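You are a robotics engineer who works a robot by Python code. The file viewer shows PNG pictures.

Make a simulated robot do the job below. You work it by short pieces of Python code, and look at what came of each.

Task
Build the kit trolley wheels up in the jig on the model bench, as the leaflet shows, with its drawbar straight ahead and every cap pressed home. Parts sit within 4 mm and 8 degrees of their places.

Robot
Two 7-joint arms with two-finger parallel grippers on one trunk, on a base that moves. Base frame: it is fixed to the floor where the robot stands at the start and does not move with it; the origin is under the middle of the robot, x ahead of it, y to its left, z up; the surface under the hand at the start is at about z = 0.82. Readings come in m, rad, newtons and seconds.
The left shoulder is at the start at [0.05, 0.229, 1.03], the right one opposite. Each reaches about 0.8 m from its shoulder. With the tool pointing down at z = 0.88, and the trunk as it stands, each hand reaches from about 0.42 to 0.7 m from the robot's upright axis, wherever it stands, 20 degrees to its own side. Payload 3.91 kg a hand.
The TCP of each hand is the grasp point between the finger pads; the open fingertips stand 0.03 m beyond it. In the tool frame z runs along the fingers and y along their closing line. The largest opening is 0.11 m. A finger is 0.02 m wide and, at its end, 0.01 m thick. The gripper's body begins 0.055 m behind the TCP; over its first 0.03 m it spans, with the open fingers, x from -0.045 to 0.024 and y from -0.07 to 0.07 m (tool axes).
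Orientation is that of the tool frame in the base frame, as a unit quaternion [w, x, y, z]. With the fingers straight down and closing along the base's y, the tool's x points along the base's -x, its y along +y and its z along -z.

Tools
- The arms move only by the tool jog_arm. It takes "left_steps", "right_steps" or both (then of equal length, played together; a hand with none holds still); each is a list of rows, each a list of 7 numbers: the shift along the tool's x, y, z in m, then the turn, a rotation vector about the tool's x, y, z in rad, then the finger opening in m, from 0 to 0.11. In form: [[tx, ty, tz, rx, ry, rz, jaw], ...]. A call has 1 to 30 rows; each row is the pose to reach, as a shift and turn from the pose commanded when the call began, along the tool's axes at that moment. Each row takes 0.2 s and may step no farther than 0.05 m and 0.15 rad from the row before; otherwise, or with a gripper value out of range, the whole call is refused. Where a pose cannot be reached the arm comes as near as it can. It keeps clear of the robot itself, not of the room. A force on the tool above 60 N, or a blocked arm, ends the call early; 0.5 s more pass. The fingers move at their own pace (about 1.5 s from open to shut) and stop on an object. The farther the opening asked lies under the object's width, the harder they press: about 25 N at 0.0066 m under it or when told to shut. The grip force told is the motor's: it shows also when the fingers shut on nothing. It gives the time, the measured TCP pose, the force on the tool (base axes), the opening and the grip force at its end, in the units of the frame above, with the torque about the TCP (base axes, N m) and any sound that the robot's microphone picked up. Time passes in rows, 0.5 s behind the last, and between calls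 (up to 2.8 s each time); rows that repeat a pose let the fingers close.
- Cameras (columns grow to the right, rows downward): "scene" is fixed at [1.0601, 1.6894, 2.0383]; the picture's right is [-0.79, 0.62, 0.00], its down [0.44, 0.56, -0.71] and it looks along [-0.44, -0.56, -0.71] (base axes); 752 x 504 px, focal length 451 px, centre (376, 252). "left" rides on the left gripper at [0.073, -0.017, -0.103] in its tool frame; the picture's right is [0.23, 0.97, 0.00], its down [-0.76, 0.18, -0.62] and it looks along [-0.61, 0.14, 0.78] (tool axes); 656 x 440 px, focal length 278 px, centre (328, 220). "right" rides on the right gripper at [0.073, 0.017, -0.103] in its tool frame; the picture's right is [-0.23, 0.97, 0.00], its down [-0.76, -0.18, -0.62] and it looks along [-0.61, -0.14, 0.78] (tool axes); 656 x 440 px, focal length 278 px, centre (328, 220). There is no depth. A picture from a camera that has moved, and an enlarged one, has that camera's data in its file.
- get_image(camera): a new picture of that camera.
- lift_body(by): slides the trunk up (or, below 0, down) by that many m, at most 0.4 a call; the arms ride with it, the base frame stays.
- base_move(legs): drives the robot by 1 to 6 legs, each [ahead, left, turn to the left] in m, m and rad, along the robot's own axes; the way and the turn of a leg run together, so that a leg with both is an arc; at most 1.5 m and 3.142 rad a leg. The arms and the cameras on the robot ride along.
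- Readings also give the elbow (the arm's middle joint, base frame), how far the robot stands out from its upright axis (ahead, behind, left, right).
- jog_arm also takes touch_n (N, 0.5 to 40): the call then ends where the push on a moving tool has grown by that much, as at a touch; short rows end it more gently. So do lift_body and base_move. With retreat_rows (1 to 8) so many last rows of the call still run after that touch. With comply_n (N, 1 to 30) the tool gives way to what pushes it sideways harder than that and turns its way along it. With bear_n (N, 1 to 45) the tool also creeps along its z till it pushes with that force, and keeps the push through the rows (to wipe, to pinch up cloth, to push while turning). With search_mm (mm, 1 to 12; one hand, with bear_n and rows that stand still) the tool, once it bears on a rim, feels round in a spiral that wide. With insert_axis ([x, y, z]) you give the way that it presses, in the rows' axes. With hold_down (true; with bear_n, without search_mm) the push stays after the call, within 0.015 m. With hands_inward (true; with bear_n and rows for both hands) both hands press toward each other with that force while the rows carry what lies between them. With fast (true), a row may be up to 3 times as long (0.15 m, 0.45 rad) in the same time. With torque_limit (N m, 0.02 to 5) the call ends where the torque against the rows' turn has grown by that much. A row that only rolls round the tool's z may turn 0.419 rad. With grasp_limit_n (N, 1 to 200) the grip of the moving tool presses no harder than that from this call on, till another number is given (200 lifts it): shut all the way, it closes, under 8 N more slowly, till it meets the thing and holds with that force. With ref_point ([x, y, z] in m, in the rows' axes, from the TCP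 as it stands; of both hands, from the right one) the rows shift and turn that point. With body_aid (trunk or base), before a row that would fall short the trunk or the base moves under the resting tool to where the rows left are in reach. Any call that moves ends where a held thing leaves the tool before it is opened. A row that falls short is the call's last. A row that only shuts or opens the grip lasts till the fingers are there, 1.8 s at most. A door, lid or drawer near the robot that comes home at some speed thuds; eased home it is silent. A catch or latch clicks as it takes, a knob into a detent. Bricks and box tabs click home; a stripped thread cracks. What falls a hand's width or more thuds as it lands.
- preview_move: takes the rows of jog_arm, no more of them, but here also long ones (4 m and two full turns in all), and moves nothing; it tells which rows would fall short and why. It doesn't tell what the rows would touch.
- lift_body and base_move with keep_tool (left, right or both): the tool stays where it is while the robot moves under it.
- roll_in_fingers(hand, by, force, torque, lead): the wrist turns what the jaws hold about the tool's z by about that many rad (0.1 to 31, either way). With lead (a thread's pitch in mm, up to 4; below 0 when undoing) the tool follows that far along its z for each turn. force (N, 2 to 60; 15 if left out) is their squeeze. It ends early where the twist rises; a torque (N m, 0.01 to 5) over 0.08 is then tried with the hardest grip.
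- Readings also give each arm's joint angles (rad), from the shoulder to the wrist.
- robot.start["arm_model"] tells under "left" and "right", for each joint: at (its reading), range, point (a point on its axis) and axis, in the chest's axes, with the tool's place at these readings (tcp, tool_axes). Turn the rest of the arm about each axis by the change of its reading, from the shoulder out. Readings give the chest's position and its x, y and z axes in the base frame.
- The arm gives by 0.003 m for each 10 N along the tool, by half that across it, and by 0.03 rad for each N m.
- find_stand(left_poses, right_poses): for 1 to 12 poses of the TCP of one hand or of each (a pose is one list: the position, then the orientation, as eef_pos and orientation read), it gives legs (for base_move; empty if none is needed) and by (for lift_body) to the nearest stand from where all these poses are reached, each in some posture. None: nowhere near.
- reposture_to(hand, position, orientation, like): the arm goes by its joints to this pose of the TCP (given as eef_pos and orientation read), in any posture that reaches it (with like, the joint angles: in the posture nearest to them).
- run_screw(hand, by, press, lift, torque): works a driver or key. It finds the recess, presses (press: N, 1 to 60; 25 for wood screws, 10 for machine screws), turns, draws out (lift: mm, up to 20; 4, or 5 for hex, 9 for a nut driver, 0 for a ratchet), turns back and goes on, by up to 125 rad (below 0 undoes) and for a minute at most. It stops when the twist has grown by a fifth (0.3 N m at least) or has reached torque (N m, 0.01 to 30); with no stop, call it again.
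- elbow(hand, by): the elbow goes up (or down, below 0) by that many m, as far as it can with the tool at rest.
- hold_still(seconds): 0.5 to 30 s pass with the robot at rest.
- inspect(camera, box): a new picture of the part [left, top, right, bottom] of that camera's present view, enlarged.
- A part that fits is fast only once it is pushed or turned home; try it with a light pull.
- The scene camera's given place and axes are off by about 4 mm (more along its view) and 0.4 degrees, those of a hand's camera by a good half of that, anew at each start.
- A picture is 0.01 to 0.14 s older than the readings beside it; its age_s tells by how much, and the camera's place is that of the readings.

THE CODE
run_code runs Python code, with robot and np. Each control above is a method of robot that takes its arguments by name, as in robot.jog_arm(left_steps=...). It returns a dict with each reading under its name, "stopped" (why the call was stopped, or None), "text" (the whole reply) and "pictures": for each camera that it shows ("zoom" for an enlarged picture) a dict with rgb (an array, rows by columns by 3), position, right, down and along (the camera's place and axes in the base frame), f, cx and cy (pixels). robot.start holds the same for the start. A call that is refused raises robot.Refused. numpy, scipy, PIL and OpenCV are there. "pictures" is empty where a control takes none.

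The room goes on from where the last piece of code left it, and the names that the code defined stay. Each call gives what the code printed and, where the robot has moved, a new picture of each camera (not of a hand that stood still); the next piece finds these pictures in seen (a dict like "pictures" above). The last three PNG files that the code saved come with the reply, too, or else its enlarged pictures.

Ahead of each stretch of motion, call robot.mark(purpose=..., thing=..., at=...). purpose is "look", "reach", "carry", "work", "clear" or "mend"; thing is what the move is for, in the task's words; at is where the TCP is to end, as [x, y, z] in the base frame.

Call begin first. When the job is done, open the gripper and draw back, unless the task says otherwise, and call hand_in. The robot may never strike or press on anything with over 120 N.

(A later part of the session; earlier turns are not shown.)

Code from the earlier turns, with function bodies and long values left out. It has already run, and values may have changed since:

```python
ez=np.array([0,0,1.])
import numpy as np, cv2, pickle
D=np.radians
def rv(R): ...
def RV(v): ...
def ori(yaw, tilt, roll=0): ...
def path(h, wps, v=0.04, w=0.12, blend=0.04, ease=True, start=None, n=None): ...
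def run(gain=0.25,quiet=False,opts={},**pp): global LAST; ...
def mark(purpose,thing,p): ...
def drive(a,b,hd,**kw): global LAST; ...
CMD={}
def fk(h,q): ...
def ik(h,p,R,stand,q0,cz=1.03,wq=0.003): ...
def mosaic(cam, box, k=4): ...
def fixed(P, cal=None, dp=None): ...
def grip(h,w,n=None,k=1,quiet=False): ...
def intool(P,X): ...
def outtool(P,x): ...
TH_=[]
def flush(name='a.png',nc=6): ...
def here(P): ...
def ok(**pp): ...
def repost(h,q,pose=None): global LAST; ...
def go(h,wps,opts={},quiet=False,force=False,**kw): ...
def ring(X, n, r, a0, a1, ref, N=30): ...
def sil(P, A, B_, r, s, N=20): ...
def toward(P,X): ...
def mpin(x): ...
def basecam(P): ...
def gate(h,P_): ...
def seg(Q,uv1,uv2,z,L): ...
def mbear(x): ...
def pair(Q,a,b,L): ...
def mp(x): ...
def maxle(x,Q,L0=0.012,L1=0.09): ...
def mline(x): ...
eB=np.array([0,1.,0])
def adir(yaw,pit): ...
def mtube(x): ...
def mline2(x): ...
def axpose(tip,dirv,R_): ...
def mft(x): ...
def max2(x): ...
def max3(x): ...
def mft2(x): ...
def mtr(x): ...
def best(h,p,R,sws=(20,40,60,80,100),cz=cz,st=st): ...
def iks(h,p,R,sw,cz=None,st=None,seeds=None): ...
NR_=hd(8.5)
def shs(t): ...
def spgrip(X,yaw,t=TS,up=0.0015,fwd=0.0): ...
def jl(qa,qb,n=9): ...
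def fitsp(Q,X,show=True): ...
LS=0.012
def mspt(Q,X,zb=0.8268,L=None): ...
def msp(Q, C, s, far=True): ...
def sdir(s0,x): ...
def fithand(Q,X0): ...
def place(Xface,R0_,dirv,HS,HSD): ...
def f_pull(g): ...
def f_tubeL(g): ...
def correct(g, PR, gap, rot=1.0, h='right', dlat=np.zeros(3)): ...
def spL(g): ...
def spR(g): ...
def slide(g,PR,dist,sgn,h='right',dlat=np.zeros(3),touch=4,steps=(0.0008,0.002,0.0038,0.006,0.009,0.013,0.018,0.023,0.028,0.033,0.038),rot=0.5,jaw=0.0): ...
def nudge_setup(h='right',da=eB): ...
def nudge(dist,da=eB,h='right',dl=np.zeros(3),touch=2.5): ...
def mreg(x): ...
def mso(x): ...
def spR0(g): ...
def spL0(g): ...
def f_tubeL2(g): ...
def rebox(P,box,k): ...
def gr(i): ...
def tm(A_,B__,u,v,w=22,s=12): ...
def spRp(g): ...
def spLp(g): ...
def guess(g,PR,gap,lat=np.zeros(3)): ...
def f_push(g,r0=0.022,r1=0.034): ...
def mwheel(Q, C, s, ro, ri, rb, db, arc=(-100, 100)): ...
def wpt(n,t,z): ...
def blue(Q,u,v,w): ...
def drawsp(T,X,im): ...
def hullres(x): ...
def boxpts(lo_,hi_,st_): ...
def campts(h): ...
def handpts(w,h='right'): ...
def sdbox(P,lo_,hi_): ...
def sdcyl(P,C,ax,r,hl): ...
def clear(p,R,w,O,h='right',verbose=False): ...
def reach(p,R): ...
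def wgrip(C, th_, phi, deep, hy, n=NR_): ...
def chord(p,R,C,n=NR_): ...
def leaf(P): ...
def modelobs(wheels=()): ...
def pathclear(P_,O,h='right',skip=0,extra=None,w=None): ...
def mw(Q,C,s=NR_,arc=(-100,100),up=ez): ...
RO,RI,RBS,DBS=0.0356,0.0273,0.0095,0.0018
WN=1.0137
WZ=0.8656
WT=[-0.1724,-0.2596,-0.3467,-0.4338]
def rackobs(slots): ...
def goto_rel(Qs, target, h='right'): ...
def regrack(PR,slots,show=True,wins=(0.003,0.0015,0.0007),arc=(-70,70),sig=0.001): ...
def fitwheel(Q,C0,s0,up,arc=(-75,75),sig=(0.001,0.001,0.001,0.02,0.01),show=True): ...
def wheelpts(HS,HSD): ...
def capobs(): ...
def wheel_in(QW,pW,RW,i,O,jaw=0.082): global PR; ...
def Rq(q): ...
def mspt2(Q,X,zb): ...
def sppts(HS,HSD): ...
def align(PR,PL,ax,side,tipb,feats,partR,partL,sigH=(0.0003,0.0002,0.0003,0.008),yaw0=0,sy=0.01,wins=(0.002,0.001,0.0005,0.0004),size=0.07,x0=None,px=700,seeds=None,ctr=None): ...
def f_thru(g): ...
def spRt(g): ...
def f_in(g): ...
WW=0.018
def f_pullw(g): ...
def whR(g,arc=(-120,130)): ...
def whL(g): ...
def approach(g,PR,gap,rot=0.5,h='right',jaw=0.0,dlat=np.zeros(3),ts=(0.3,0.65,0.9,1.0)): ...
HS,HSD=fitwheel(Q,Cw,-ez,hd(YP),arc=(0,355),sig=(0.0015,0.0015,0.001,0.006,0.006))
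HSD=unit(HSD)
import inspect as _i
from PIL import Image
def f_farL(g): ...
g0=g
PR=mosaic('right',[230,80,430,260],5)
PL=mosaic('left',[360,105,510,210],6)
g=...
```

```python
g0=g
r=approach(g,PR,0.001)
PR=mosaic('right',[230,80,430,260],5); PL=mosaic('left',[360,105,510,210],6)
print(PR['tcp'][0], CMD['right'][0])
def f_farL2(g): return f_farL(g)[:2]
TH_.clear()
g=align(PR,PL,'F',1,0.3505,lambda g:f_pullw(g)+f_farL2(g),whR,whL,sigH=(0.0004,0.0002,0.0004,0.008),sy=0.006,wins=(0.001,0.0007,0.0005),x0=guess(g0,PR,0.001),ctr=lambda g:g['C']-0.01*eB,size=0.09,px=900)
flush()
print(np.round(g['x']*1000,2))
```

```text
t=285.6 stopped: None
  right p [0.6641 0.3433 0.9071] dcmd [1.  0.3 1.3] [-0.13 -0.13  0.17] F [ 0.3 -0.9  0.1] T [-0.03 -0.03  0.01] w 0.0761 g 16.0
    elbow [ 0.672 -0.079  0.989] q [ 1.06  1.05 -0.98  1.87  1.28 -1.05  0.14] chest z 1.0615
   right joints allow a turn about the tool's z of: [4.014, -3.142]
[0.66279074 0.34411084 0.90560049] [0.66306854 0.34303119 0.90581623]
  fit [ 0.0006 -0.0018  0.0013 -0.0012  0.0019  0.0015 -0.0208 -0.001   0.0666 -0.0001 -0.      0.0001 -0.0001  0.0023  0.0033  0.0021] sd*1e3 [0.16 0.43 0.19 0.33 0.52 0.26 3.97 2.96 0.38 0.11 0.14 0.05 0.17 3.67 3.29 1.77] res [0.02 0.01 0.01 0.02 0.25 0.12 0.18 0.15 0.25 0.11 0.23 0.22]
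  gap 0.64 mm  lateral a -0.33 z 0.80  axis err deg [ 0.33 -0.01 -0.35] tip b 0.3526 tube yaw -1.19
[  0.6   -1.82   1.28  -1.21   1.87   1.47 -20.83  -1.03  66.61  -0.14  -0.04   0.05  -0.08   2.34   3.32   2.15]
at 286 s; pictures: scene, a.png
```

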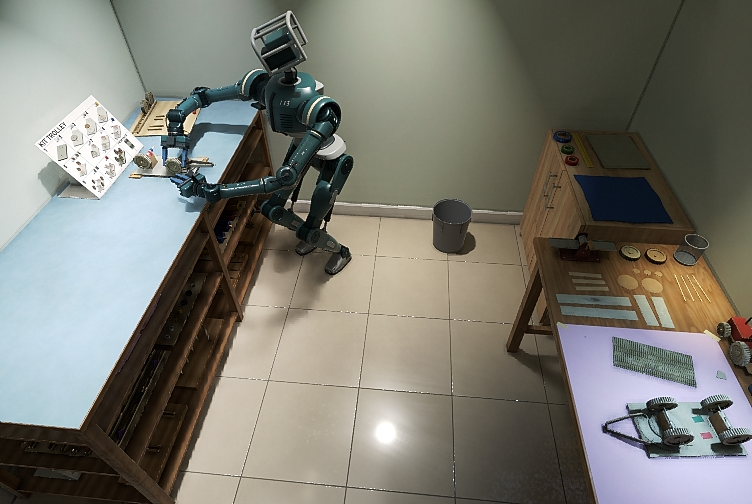

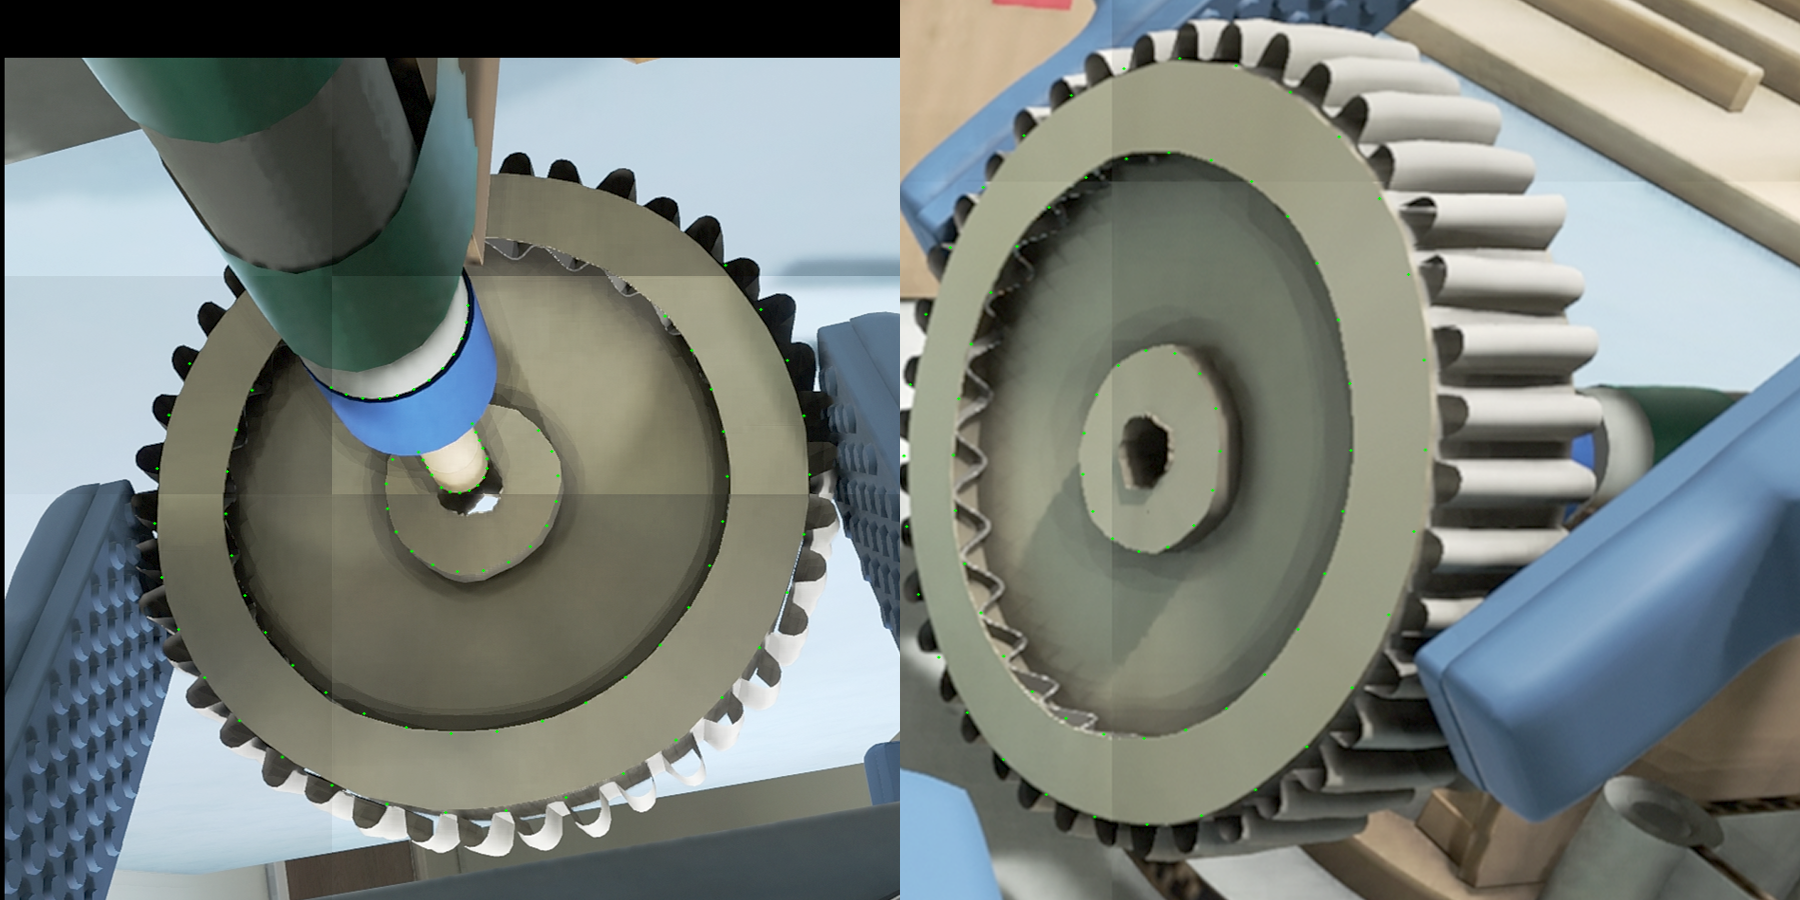

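```python
g0=g
r=slide(g,PR,0.0095,-1,dlat=0.2*g['lat'])
PR=mosaic('right',[230,80,430,260],5); PL=mosaic('left',[370,105,520,210],6)
def f_inw(g):
    QR,E,d=g['QR'],g['E'],g['d']; w=toward(QR,E)
    return [(QR,ring(E,d,0.007,-65,65,w,24),{})]
TH_.clear()
g=align(PR,PL,'F',1,0.3505,lambda g:f_inw(g)+f_farL2(g),lambda g:whR(g)[:2],whL,sigH=(0.0004,0.0002,0.0004,0.008),sy=0.006,wins=(0.0015,0.001,0.0005),x0=guess(g0,PR,g0['gap']-0.0095),ctr=lambda g:g['C']-0.02*eB,size=0.14,px=900)
flush()
print(np.round(g['x']*1000,2)); print('rem',(g['C']-g['E'])@eB-LS)
```

```text
t=287.1 stopped: None
  right p [0.6634 0.3337 0.9048] dcmd [ 0.6 -0.8 -0.1] [-0.14 -0.01  0.05] F [-0.3 -0.4 -0.4] T [-0.01 -0.02  0.  ] w 0.0761 g 16.7
    elbow [ 0.674 -0.09   0.996] q [ 1.05  1.09 -0.97  1.89  1.29 -1.04  0.13] chest z 1.0615
   right joints allow a turn about the tool's z of: [3.84, -3.142]
  fit [ 0.0001 -0.0009  0.0015 -0.0012  0.0019  0.0017 -0.025  -0.0025  0.0666 -0.0002 -0.      0.     -0.0001  0.002   0.004   0.0028] sd*1e3 [0.17 0.53 0.21 0.34 0.58 0.29 4.22 3.77 1.5  0.15 0.15 0.06 0.17 3.69 3.34 1.91] res [0.01 0.19 0.1  0.16 0.17 0.17 0.17 0.2 ]
  gap -9.54 mm  lateral a 0.44 z -0.41  axis err deg [ 0.36 -0.01 -0.67] tip b 0.3526 tube yaw -1.43
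[  0.12  -0.92   1.52  -1.23   1.9    1.72 -24.98  -2.55  66.6   -0.17  -0.03   0.02  -0.08   2.03   3.95   2.75]
rem 0.017040102658142053
at 287 s; pictures: scene, right, a.png
```

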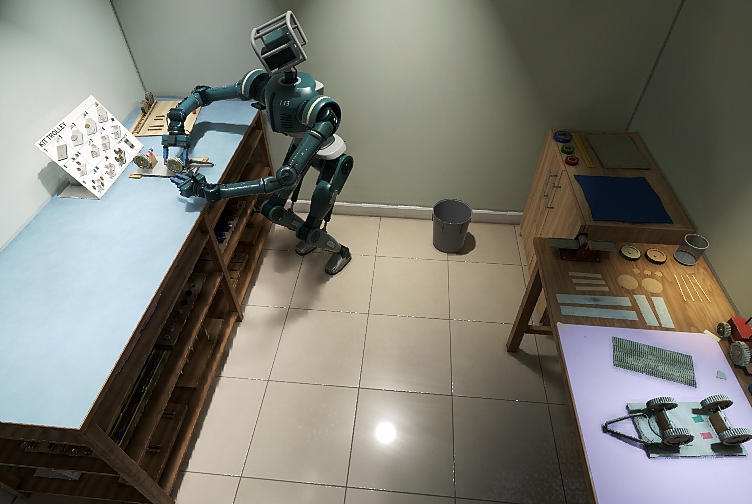

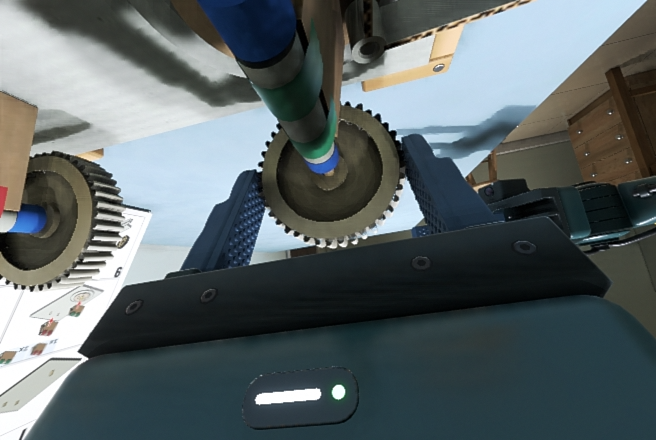

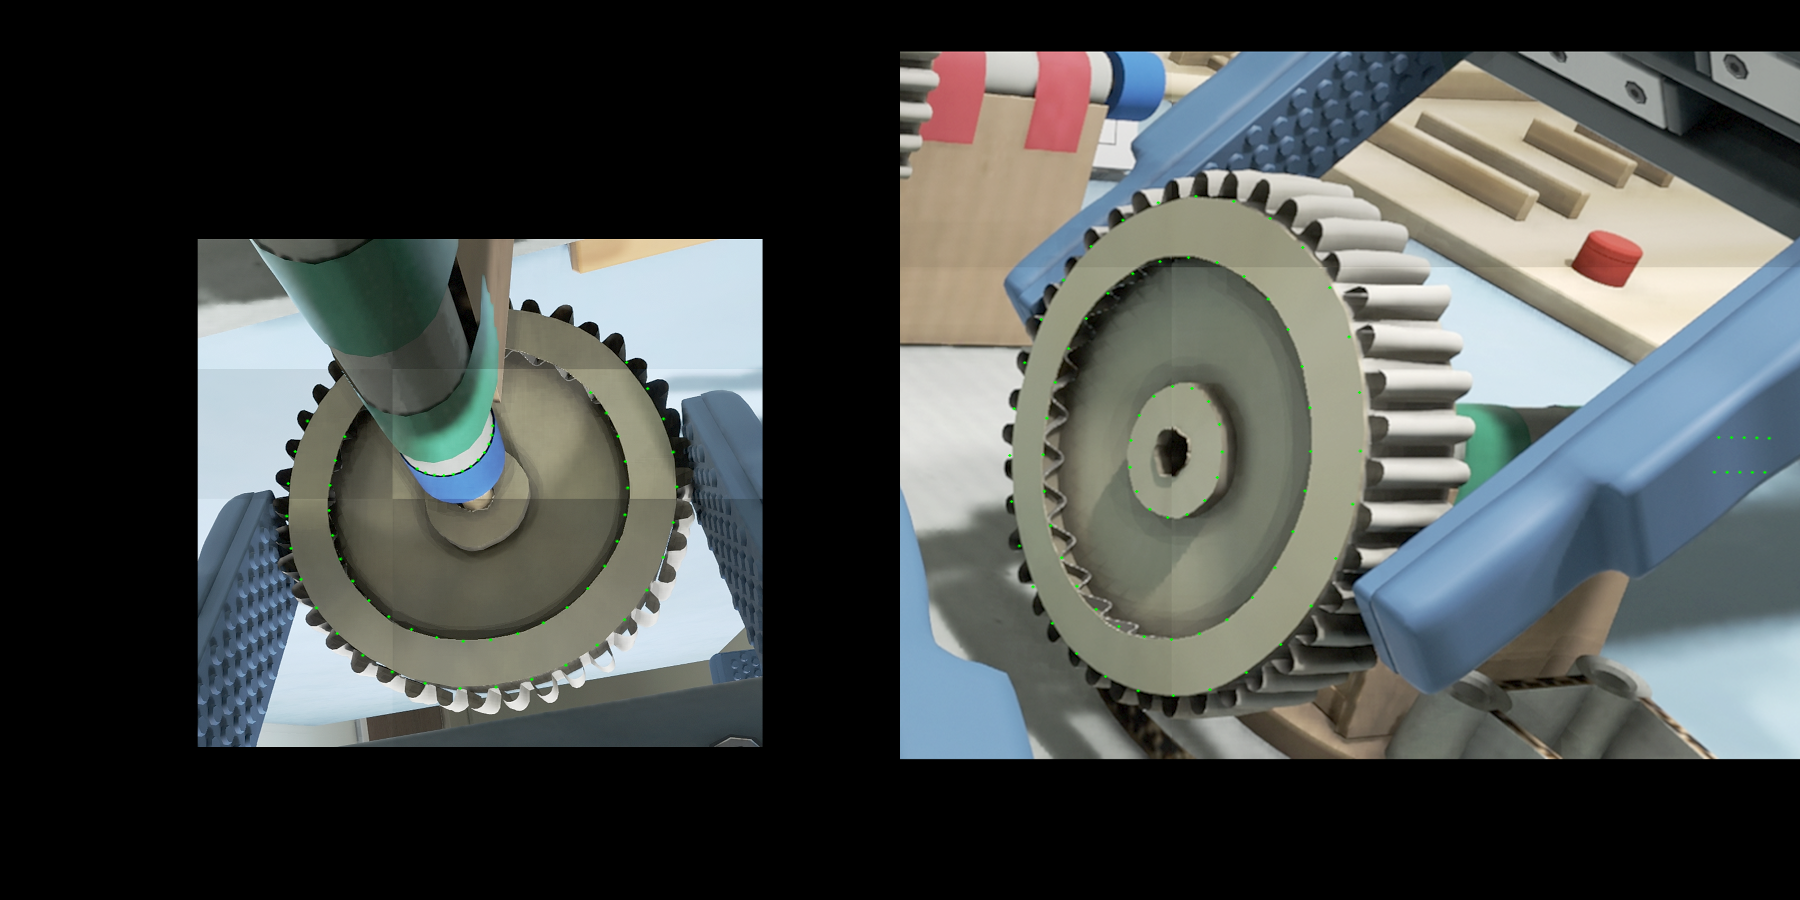

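```python
g0=g
rem=(g['C']-g['E'])@eB-LS
r=slide(g,PR,rem-0.0013,-1,dlat=0.3*g['lat'],touch=3,steps=(0.001,0.004,0.008,0.011,0.013,0.0145),rot=0.3)
PR=mosaic('right',[230,80,430,260],5); PL=mosaic('left',[380,105,530,210],6)
TH_.clear()
g=align(PR,PL,'F',1,0.3505,lambda g:f_inw(g),lambda g:whR(g)[:2],whL,sigH=(0.0004,0.0002,0.0004,0.008),sy=0.006,wins=(0.0015,0.001,0.0005),x0=guess(g0,PR,g0['gap']-rem+0.0013),ctr=lambda g:g['C']-0.01*eB,size=0.10,px=900)
flush()
print(np.round(g['x']*1000,2)); print('rem',(g['C']-g['E'])@eB-LS)
```

```text
t=288.8 stopped: None
  right p [0.6613 0.3196 0.9054] dcmd [-2.   2.3  1. ] [ 0.43  0.05 -0.36] F [-0.2 -0.3  0.2] T [ 0.03 -0.04  0.01] w 0.0761 g 16.3
    elbow [ 0.672 -0.105  0.999] q [ 1.02  1.14 -0.96  1.94  1.3  -1.01  0.15] chest z 1.0615
   right joints allow a turn about the tool's z of: [3.665, -3.142]
  fit [ 0.0012 -0.0028  0.0011 -0.0014  0.0017  0.002  -0.0258 -0.0025  0.0666 -0.0002 -0.      0.     -0.      0.0025  0.0037  0.0028] sd*1e3 [0.19 0.65 0.22 0.35 0.65 0.33 5.85 4.   1.5  0.15 0.16 0.06 0.18 3.88 3.39 2.  ] res [0.01 0.19 0.14 0.16 0.2  0.25]
  gap -24.43 mm  lateral a -0.93 z -0.00  axis err deg [-0.12  0.   -0.25] tip b 0.3526 tube yaw -1.48
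[  1.16  -2.76   1.07  -1.4    1.74   1.97 -25.81  -2.55  66.6   -0.17  -0.05   0.03  -0.01   2.52   3.65   2.75]
rem 0.002192822652943304
at 289 s; pictures: scene, right, a.png
```

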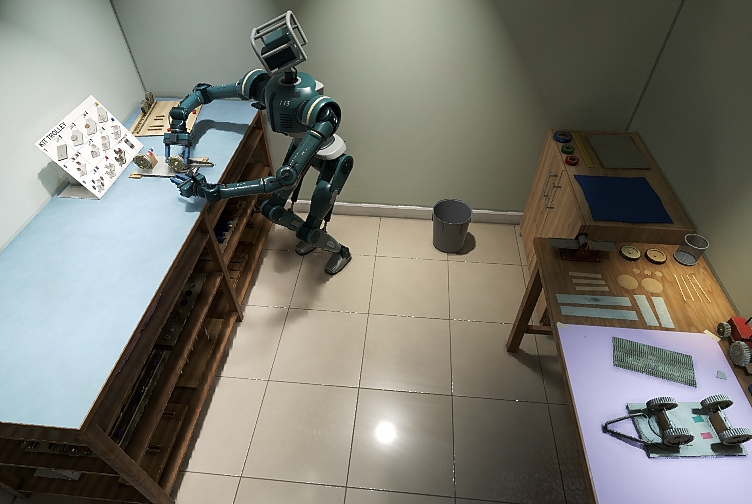

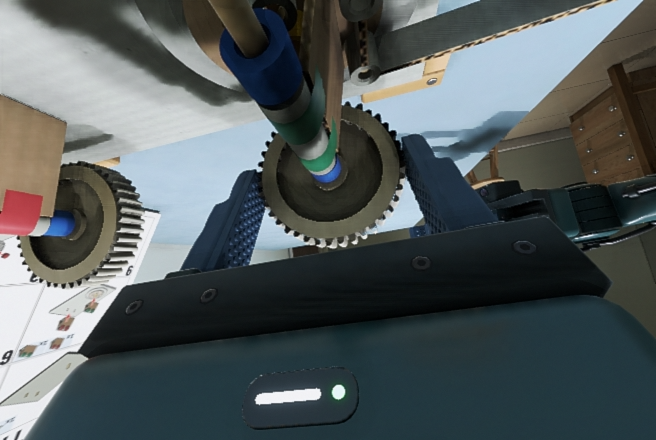

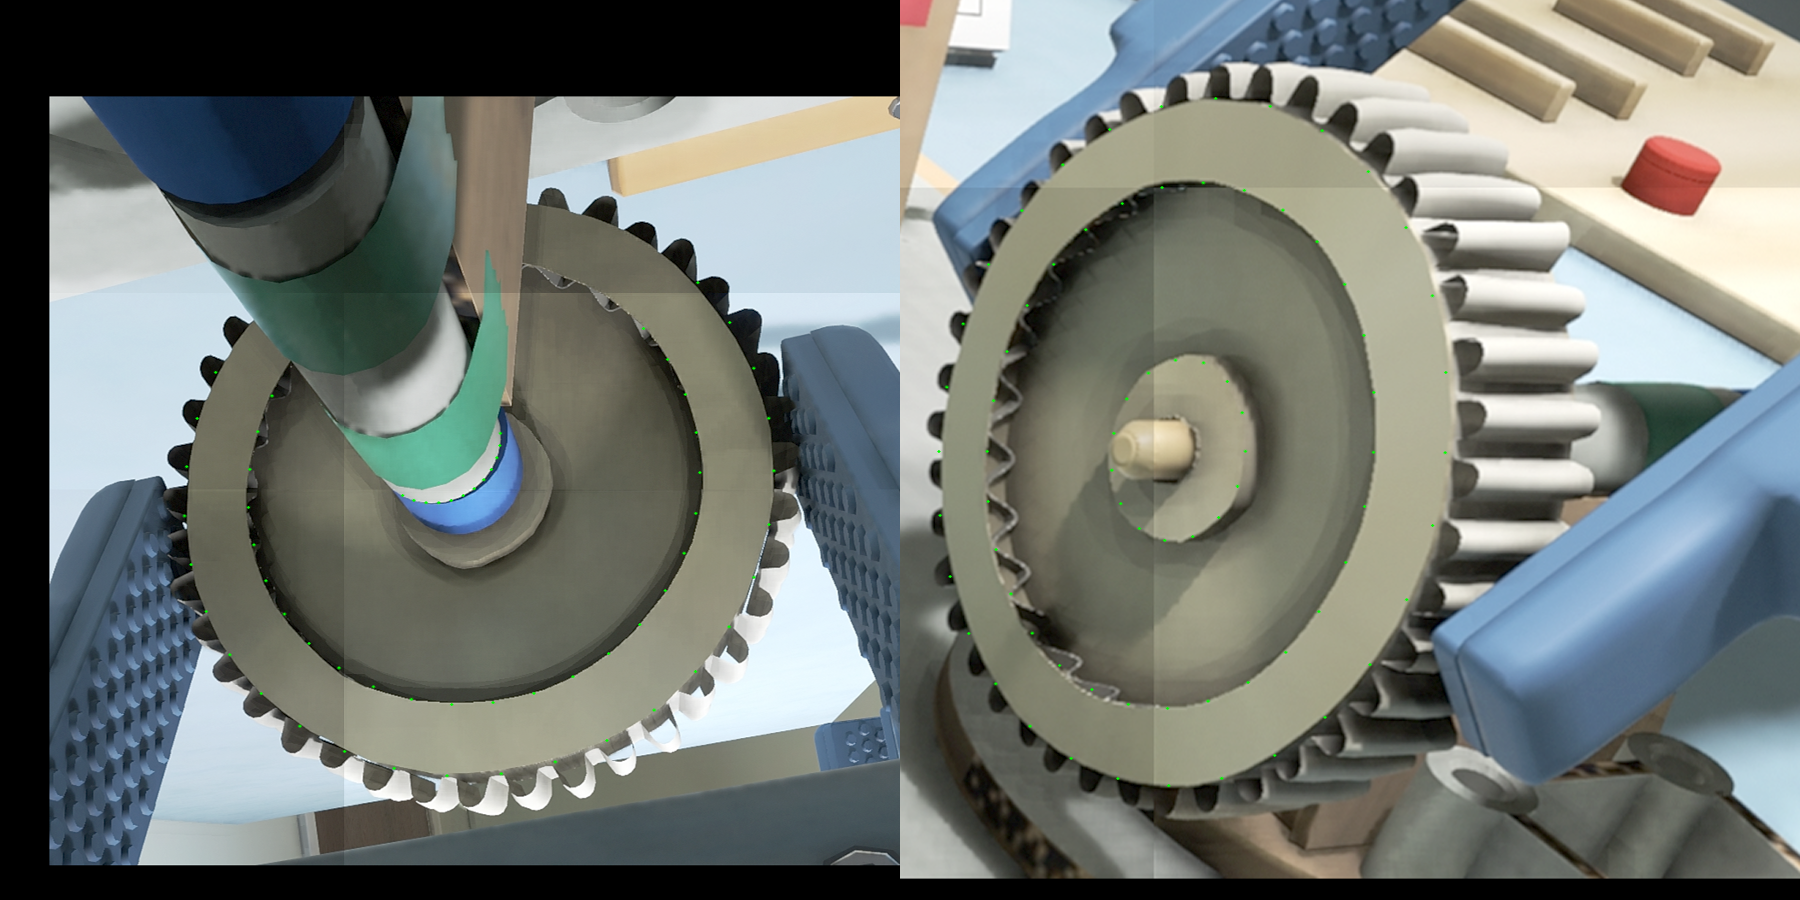

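```python
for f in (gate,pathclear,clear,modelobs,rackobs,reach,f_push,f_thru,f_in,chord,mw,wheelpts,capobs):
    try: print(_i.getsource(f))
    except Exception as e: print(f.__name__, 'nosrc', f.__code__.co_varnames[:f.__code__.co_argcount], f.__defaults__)
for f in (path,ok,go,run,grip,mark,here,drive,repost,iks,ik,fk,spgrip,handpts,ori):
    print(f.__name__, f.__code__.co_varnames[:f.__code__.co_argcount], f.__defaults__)
for i in (2,3):
    C=wpt(WN+0.009,WT[i],WZ)
    for th,ph in ((48,25),(40,25),(44,25),(40,22),(48,8),(40,8)):
        p,R=wgrip(C,th,ph,0.012,0.006); print(i,th,ph,np.round(p,4),round(reach(p,R),3))
Image.fromarray(PL['rgb']).save('pl.png')
```

```text
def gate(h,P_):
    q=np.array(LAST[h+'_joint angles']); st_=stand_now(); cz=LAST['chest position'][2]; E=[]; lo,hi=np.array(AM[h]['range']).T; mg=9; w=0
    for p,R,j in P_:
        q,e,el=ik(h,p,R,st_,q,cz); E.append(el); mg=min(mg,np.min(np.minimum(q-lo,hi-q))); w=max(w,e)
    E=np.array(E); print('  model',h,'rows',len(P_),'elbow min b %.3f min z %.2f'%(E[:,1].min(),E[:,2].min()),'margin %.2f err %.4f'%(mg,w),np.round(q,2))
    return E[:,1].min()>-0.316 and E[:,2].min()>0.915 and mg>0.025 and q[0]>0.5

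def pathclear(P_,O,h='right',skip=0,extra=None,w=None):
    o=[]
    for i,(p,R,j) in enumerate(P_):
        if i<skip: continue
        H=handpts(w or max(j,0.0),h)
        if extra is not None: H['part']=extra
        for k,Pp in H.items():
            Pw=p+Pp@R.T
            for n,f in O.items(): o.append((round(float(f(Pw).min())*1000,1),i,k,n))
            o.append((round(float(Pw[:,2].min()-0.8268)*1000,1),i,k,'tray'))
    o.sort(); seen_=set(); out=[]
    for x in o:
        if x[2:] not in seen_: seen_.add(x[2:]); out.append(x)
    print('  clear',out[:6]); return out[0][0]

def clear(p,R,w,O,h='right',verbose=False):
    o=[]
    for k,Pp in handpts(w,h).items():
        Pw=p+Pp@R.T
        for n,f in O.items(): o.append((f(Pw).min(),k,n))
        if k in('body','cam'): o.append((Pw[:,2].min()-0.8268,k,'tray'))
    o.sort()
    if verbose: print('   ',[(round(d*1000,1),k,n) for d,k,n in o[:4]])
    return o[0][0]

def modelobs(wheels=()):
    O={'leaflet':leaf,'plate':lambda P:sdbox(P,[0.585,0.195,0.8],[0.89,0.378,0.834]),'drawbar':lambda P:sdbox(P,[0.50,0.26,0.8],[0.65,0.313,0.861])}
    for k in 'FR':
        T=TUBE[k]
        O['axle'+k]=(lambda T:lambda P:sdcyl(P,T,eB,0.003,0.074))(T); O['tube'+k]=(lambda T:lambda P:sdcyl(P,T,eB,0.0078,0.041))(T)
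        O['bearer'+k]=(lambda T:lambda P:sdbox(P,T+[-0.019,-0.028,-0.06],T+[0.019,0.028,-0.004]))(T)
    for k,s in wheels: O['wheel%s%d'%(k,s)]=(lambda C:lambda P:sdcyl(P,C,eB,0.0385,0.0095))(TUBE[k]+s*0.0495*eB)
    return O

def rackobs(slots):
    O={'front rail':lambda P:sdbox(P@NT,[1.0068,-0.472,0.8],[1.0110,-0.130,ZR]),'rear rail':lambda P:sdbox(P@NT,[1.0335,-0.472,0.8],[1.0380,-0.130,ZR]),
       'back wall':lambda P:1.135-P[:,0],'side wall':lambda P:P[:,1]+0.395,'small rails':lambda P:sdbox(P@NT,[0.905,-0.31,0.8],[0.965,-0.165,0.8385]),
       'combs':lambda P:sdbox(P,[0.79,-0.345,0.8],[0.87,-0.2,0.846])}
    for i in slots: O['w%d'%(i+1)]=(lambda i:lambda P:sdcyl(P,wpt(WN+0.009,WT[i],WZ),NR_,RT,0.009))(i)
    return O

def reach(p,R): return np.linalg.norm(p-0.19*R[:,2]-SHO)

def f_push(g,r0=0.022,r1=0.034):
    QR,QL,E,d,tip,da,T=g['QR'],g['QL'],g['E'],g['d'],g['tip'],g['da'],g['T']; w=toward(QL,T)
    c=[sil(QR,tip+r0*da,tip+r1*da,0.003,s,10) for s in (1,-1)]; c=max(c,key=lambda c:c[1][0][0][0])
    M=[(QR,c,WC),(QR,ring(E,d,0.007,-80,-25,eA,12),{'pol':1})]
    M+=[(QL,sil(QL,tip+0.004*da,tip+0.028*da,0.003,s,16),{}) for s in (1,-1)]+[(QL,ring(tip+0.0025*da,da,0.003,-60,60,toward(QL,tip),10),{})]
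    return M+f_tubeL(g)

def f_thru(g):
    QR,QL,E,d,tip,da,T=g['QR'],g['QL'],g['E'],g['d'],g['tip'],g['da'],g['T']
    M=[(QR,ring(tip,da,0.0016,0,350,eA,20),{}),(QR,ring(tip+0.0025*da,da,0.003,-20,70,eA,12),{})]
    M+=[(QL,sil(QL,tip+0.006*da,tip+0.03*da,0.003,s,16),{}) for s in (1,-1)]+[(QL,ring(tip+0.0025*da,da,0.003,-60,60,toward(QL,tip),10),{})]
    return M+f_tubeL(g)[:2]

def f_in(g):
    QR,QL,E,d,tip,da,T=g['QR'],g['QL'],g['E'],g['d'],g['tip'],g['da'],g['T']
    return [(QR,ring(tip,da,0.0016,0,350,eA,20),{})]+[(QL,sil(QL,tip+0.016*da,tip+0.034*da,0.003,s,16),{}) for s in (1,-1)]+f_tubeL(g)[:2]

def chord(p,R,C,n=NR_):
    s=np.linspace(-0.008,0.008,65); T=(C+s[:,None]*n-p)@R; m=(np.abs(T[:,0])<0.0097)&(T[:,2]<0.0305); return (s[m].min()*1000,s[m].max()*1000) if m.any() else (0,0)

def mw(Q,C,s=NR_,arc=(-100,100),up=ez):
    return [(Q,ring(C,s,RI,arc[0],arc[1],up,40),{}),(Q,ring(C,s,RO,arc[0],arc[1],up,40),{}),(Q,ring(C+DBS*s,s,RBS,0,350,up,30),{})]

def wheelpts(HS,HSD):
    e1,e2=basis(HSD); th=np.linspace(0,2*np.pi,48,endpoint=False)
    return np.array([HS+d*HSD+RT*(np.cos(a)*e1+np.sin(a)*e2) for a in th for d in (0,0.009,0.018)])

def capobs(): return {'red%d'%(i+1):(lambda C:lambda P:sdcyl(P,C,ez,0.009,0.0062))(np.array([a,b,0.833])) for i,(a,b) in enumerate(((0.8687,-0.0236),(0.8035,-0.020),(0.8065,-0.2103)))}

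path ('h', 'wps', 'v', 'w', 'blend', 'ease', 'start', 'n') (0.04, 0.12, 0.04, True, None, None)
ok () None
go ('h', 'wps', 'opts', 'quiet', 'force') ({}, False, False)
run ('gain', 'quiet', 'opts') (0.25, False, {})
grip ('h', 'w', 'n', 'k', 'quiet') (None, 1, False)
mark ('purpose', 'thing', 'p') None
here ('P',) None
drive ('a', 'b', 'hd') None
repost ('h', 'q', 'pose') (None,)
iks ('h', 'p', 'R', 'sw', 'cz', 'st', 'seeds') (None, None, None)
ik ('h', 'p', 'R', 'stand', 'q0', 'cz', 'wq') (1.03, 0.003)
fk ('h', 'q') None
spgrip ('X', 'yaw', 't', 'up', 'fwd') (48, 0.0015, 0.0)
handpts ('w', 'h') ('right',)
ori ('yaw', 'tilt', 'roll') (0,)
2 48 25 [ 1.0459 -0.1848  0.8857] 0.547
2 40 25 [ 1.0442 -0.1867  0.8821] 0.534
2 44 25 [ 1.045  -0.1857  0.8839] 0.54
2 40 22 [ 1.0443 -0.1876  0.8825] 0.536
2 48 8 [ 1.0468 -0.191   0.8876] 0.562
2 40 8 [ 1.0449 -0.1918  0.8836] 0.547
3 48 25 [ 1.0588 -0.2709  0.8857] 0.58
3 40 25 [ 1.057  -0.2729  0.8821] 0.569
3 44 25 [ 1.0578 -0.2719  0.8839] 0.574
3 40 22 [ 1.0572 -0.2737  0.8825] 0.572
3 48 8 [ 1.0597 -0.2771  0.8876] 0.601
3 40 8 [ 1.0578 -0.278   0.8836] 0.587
at 289 s; pictures: pl.png
```

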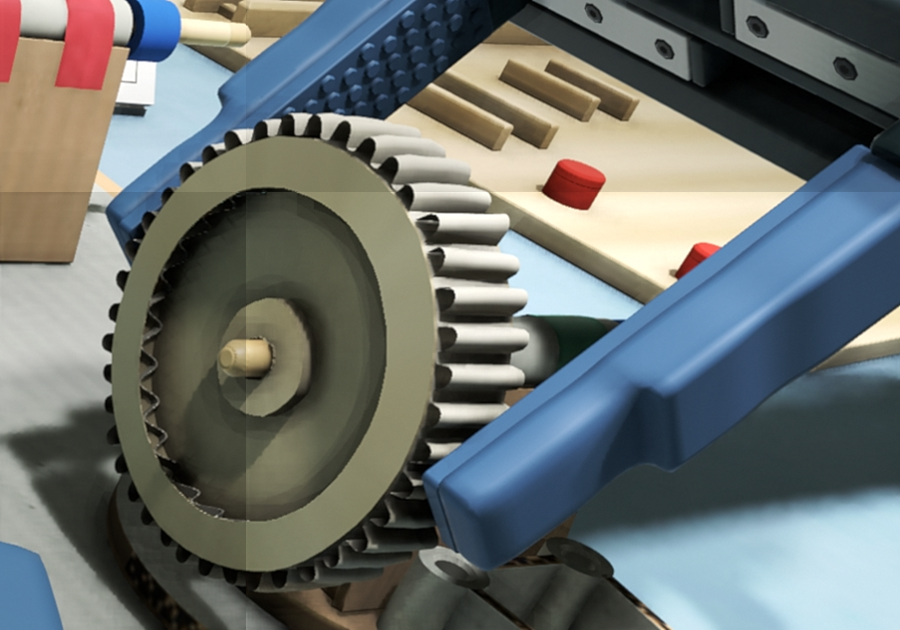

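```python
p0,R0=CMD['right']; z0=R0[:,2]
C3=wpt(WN+0.009,WT[2],WZ); pW,RW=wgrip(C3,48,25,0.0125,0.006)
O={**modelobs(wheels=(('R',1),('F',1))),**rackobs((2,3)),**capobs()}
from scipy.spatial.transform import Rotation as _Rot
def slerp(Ra,Rb,t): return RV(t*rv(Rb@Ra.T))@Ra
ph=pW-0.038*RW[:,2]
P_=path('right',[(p0-0.055*z0,R0,0.088),(np.array([0.76,0.10,0.985]),slerp(R0,RW,0.4),0.085),(ph-0.05*RW[:,2]+[0,0,0.005],RW,0.082),(ph,RW,0.082)])
gate('right',P_); pathclear(P_,O); print(ok(right=P_))
print([np.round(p,3) for p,_,_ in P_][:8])
Image.fromarray(PL['rgb'][:10,:10]).save('pl.png')
```

```text
model right rows 19 elbow min b -0.294 min z 1.00 margin 0.33 err 0.0000 [ 0.93  1.75 -1.17  1.25  1.01 -0.86  0.49]
  clear [(4.7, 0, 'f+', 'wheelF1'), (6.3, 0, 'f-', 'wheelF1'), (14.0, 18, 'f+', 'w3'), (14.0, 18, 'f-', 'w3'), (24.9, 18, 'f+', 'front rail'), (25.2, 0, 'f+', 'drawbar')]
True
[array([0.663, 0.309, 0.914]), array([0.665, 0.289, 0.932]), array([0.675, 0.258, 0.949]), array([0.692, 0.225, 0.957]), array([0.711, 0.191, 0.965]), array([0.729, 0.158, 0.972]), array([0.747, 0.124, 0.979]), array([0.768, 0.092, 0.982])]
at 289 s; pictures: scene, pl.png
```

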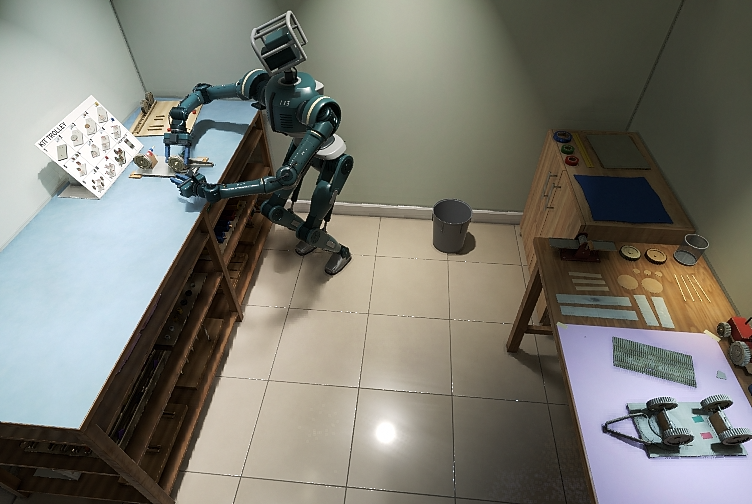

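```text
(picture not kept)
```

```python
mark('clear','wheel',p0-0.055*z0)
grip('right',0.088)
mark('reach','wheel',pW)
r=run(gain=0,right=P_)
PR=mosaic('right',[180,20,480,280],4); TH_.clear(); QW=regrack(PR,(2,),arc=(-100,100))
PL=mosaic('left',[300,50,540,215],4); TH_.append(cv2.resize(PL['rgb'],(1309,900))[:,200:1100].copy()); flush()
print('off',np.round((QW['tcp'][0]-ph)@RW*1000,1), QW['tcp'][0]-fixed(PR)['tcp'][0])
```

```text
t=289.4 stopped: None
  right p [0.6614 0.3195 0.9053] dcmd [-2.   2.2  0.9] [ 0.31  0.05 -0.24] F [ 0.2  0.4 -0.7] T [ 0.    0.01 -0.01] w 0.0881 g 0.1
    elbow [ 0.672 -0.105  0.999] q [ 1.02  1.14 -0.96  1.94  1.3  -1.01  0.15] chest z 1.0615
   right joints allow a turn about the tool's z of: [3.665, -3.142]
t=293.7 stopped: None
  right p [ 1.016  -0.1792  0.91  ] dcmd [-3.5 -2.6 -1.3] [ 0.18  0.03 -0.16] F [-0.1  0.4  0. ] T [-0.01  0.   -0.01] w 0.082 g 0.1
    elbow [ 0.608 -0.254  1.091] q [ 0.91  1.76 -1.16  1.25  1.02 -0.85  0.49] chest z 1.0621
   right joints allow a turn about the tool's z of: [2.443, -3.491]
  fit [-0.0016 -0.0006 -0.0007] sd*1e3 [0.16 0.06 0.08] res [0.15 0.21 0.14 0.03]
off [ 5.6 -0.8 -0.7] [-0.00160613 -0.00058375 -0.00068212]
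at 294 s; pictures: scene, right, a.png
```

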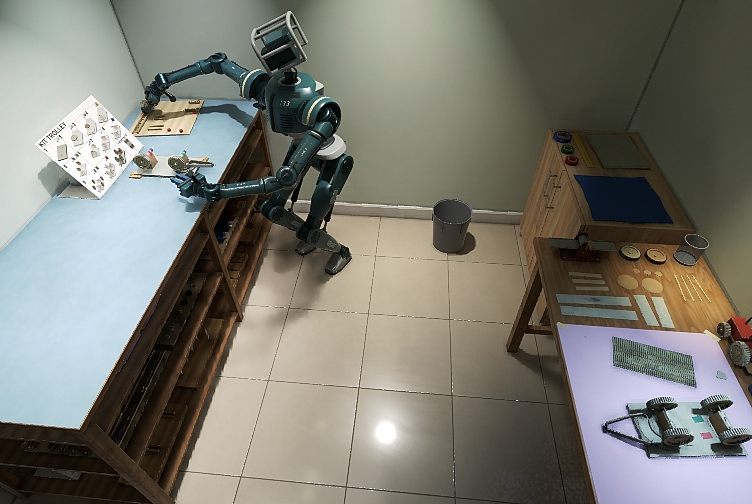

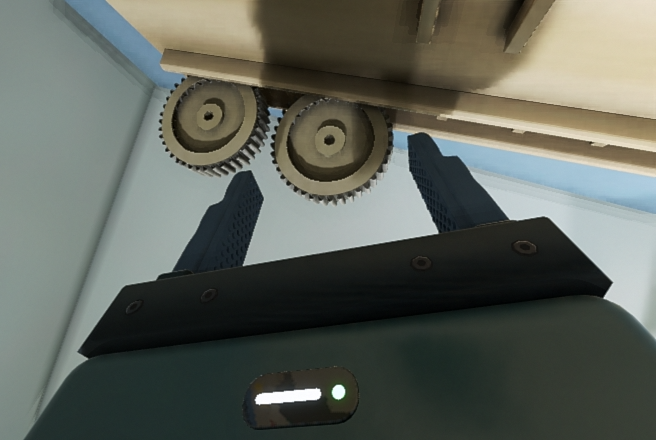

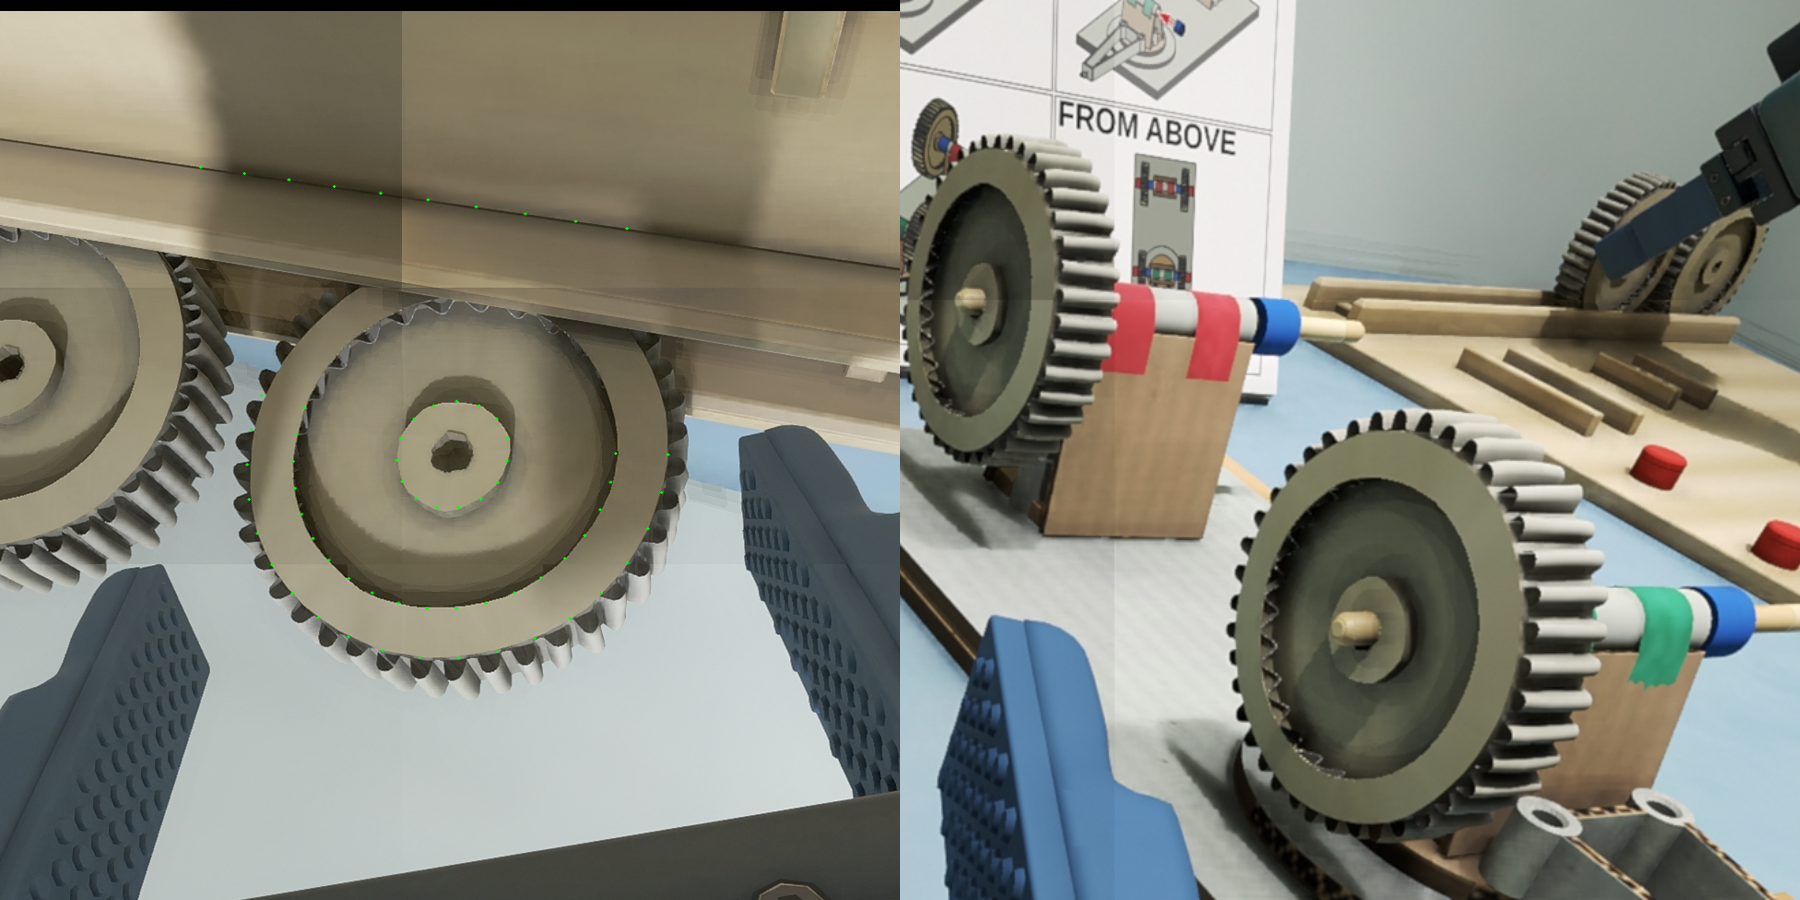

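```python
Q=wheel_in(QW,pW,RW,2,O)
```

```text
t=296.1 stopped: None
  right p [ 1.0482 -0.1824  0.8881] dcmd [1.9 2.3 2.4] [ 0.14 -0.12 -0.15] F [1.1 0.7 0.1] T [-0.   -0.03 -0.02] w 0.082 g 0.1
    elbow [ 0.628 -0.228  1.066] q [ 0.9   1.63 -1.14  1.03  1.05 -0.79  0.38] chest z 1.0621
   right joints allow a turn about the tool's z of: [2.618, -3.316]
  fit [-0.0014 -0.0008 -0.0011] sd*1e3 [0.12 0.05 0.05] res [0.14 0.12 0.1  0.28]
off (tool axes) [-0.9  1.5 -0.4] chord [-6.8  5. ]
    [(np.float64(0.7), 'f-', 'w3'), (np.float64(3.7), 'f+', 'w3'), (np.float64(4.3), 'f-', 'w4'), (np.float64(4.7), 'f+', 'front rail')]
at 296 s; pictures: scene, right, a.png
```

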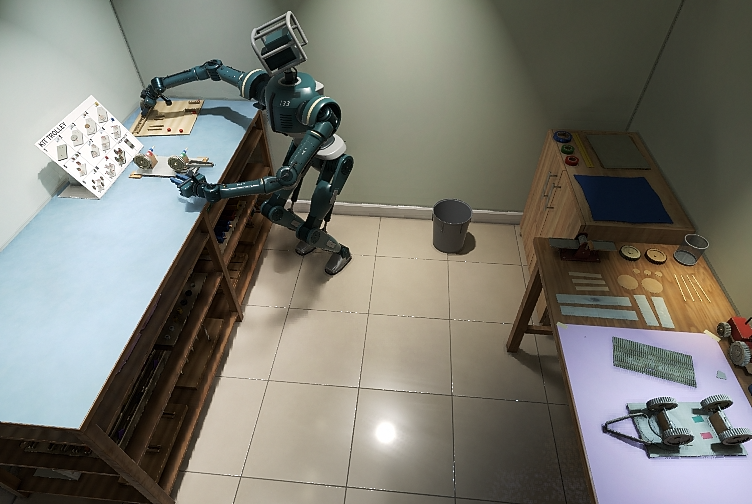

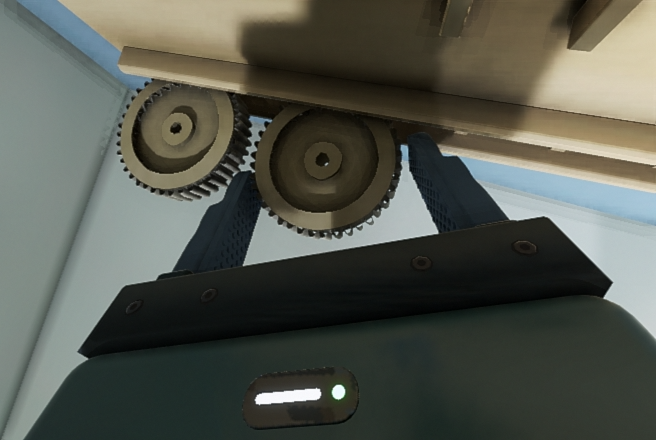

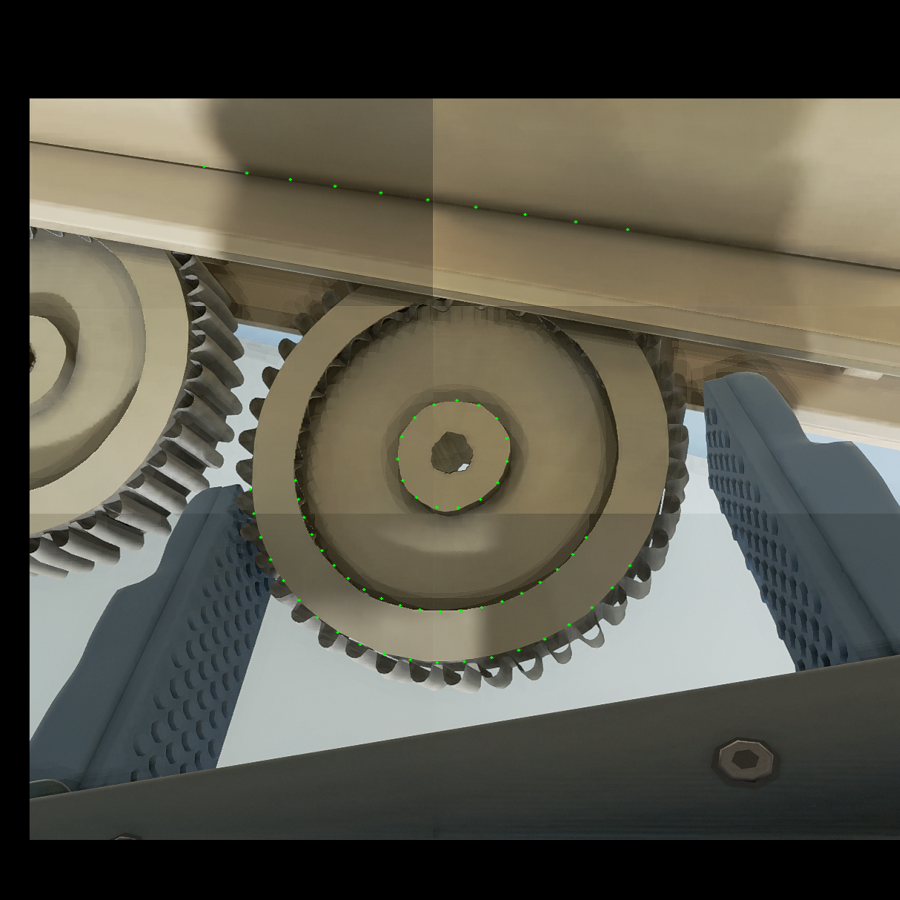

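```python
p0,R0=CMD['right']
pc=p0-0.0012*R0[:,1]
r=run(gain=0,opts={'grasp_limit_n':18},right=[(pc,R0,0.079),(pc,R0,0.0),(pc,R0,0.0)])
PR=mosaic('right',[200,60,450,270],5); TH_.clear()
Q=fixed(PR)
Qr=regrack(PR,(2,),show=False)
C0=outtool(Q,intool(Qr,wpt(WN,WT[2],WZ)))
HS,HSD=fitwheel(Q,C0,NR_,ez,arc=(-100,100)); flush(); print(HS,HSD)
```

```text
t=297.0 stopped: None
  right p [ 1.0491 -0.1834  0.8886] dcmd [2.6 2.4 2.4] [ 0.1  -0.11 -0.05] F [-0.5  0.1  0.3] T [-0.01 -0.01  0.02] w 0.0763 g 16.6
    elbow [ 0.628 -0.228  1.066] q [ 0.9   1.63 -1.14  1.03  1.05 -0.79  0.37] chest z 1.0621
   right joints allow a turn about the tool's z of: [2.618, -3.316]
  fit [-0.0005 -0.0024 -0.001 ] sd*1e3 [0.12 0.05 0.05] res [0.14 0.12 0.12 0.06]
  fit [ 1.0541 -0.1906  0.8666 -0.0056 -0.0031] sd*1e3 [ 0.29  0.06  0.08 10.73  7.66] res [0.17 0.16 0.15]
[ 0.01150028 -0.00013288  0.02116895] [-0.74577169  0.00474574  0.66618471]
at 297 s; pictures: scene, right, a.png
```

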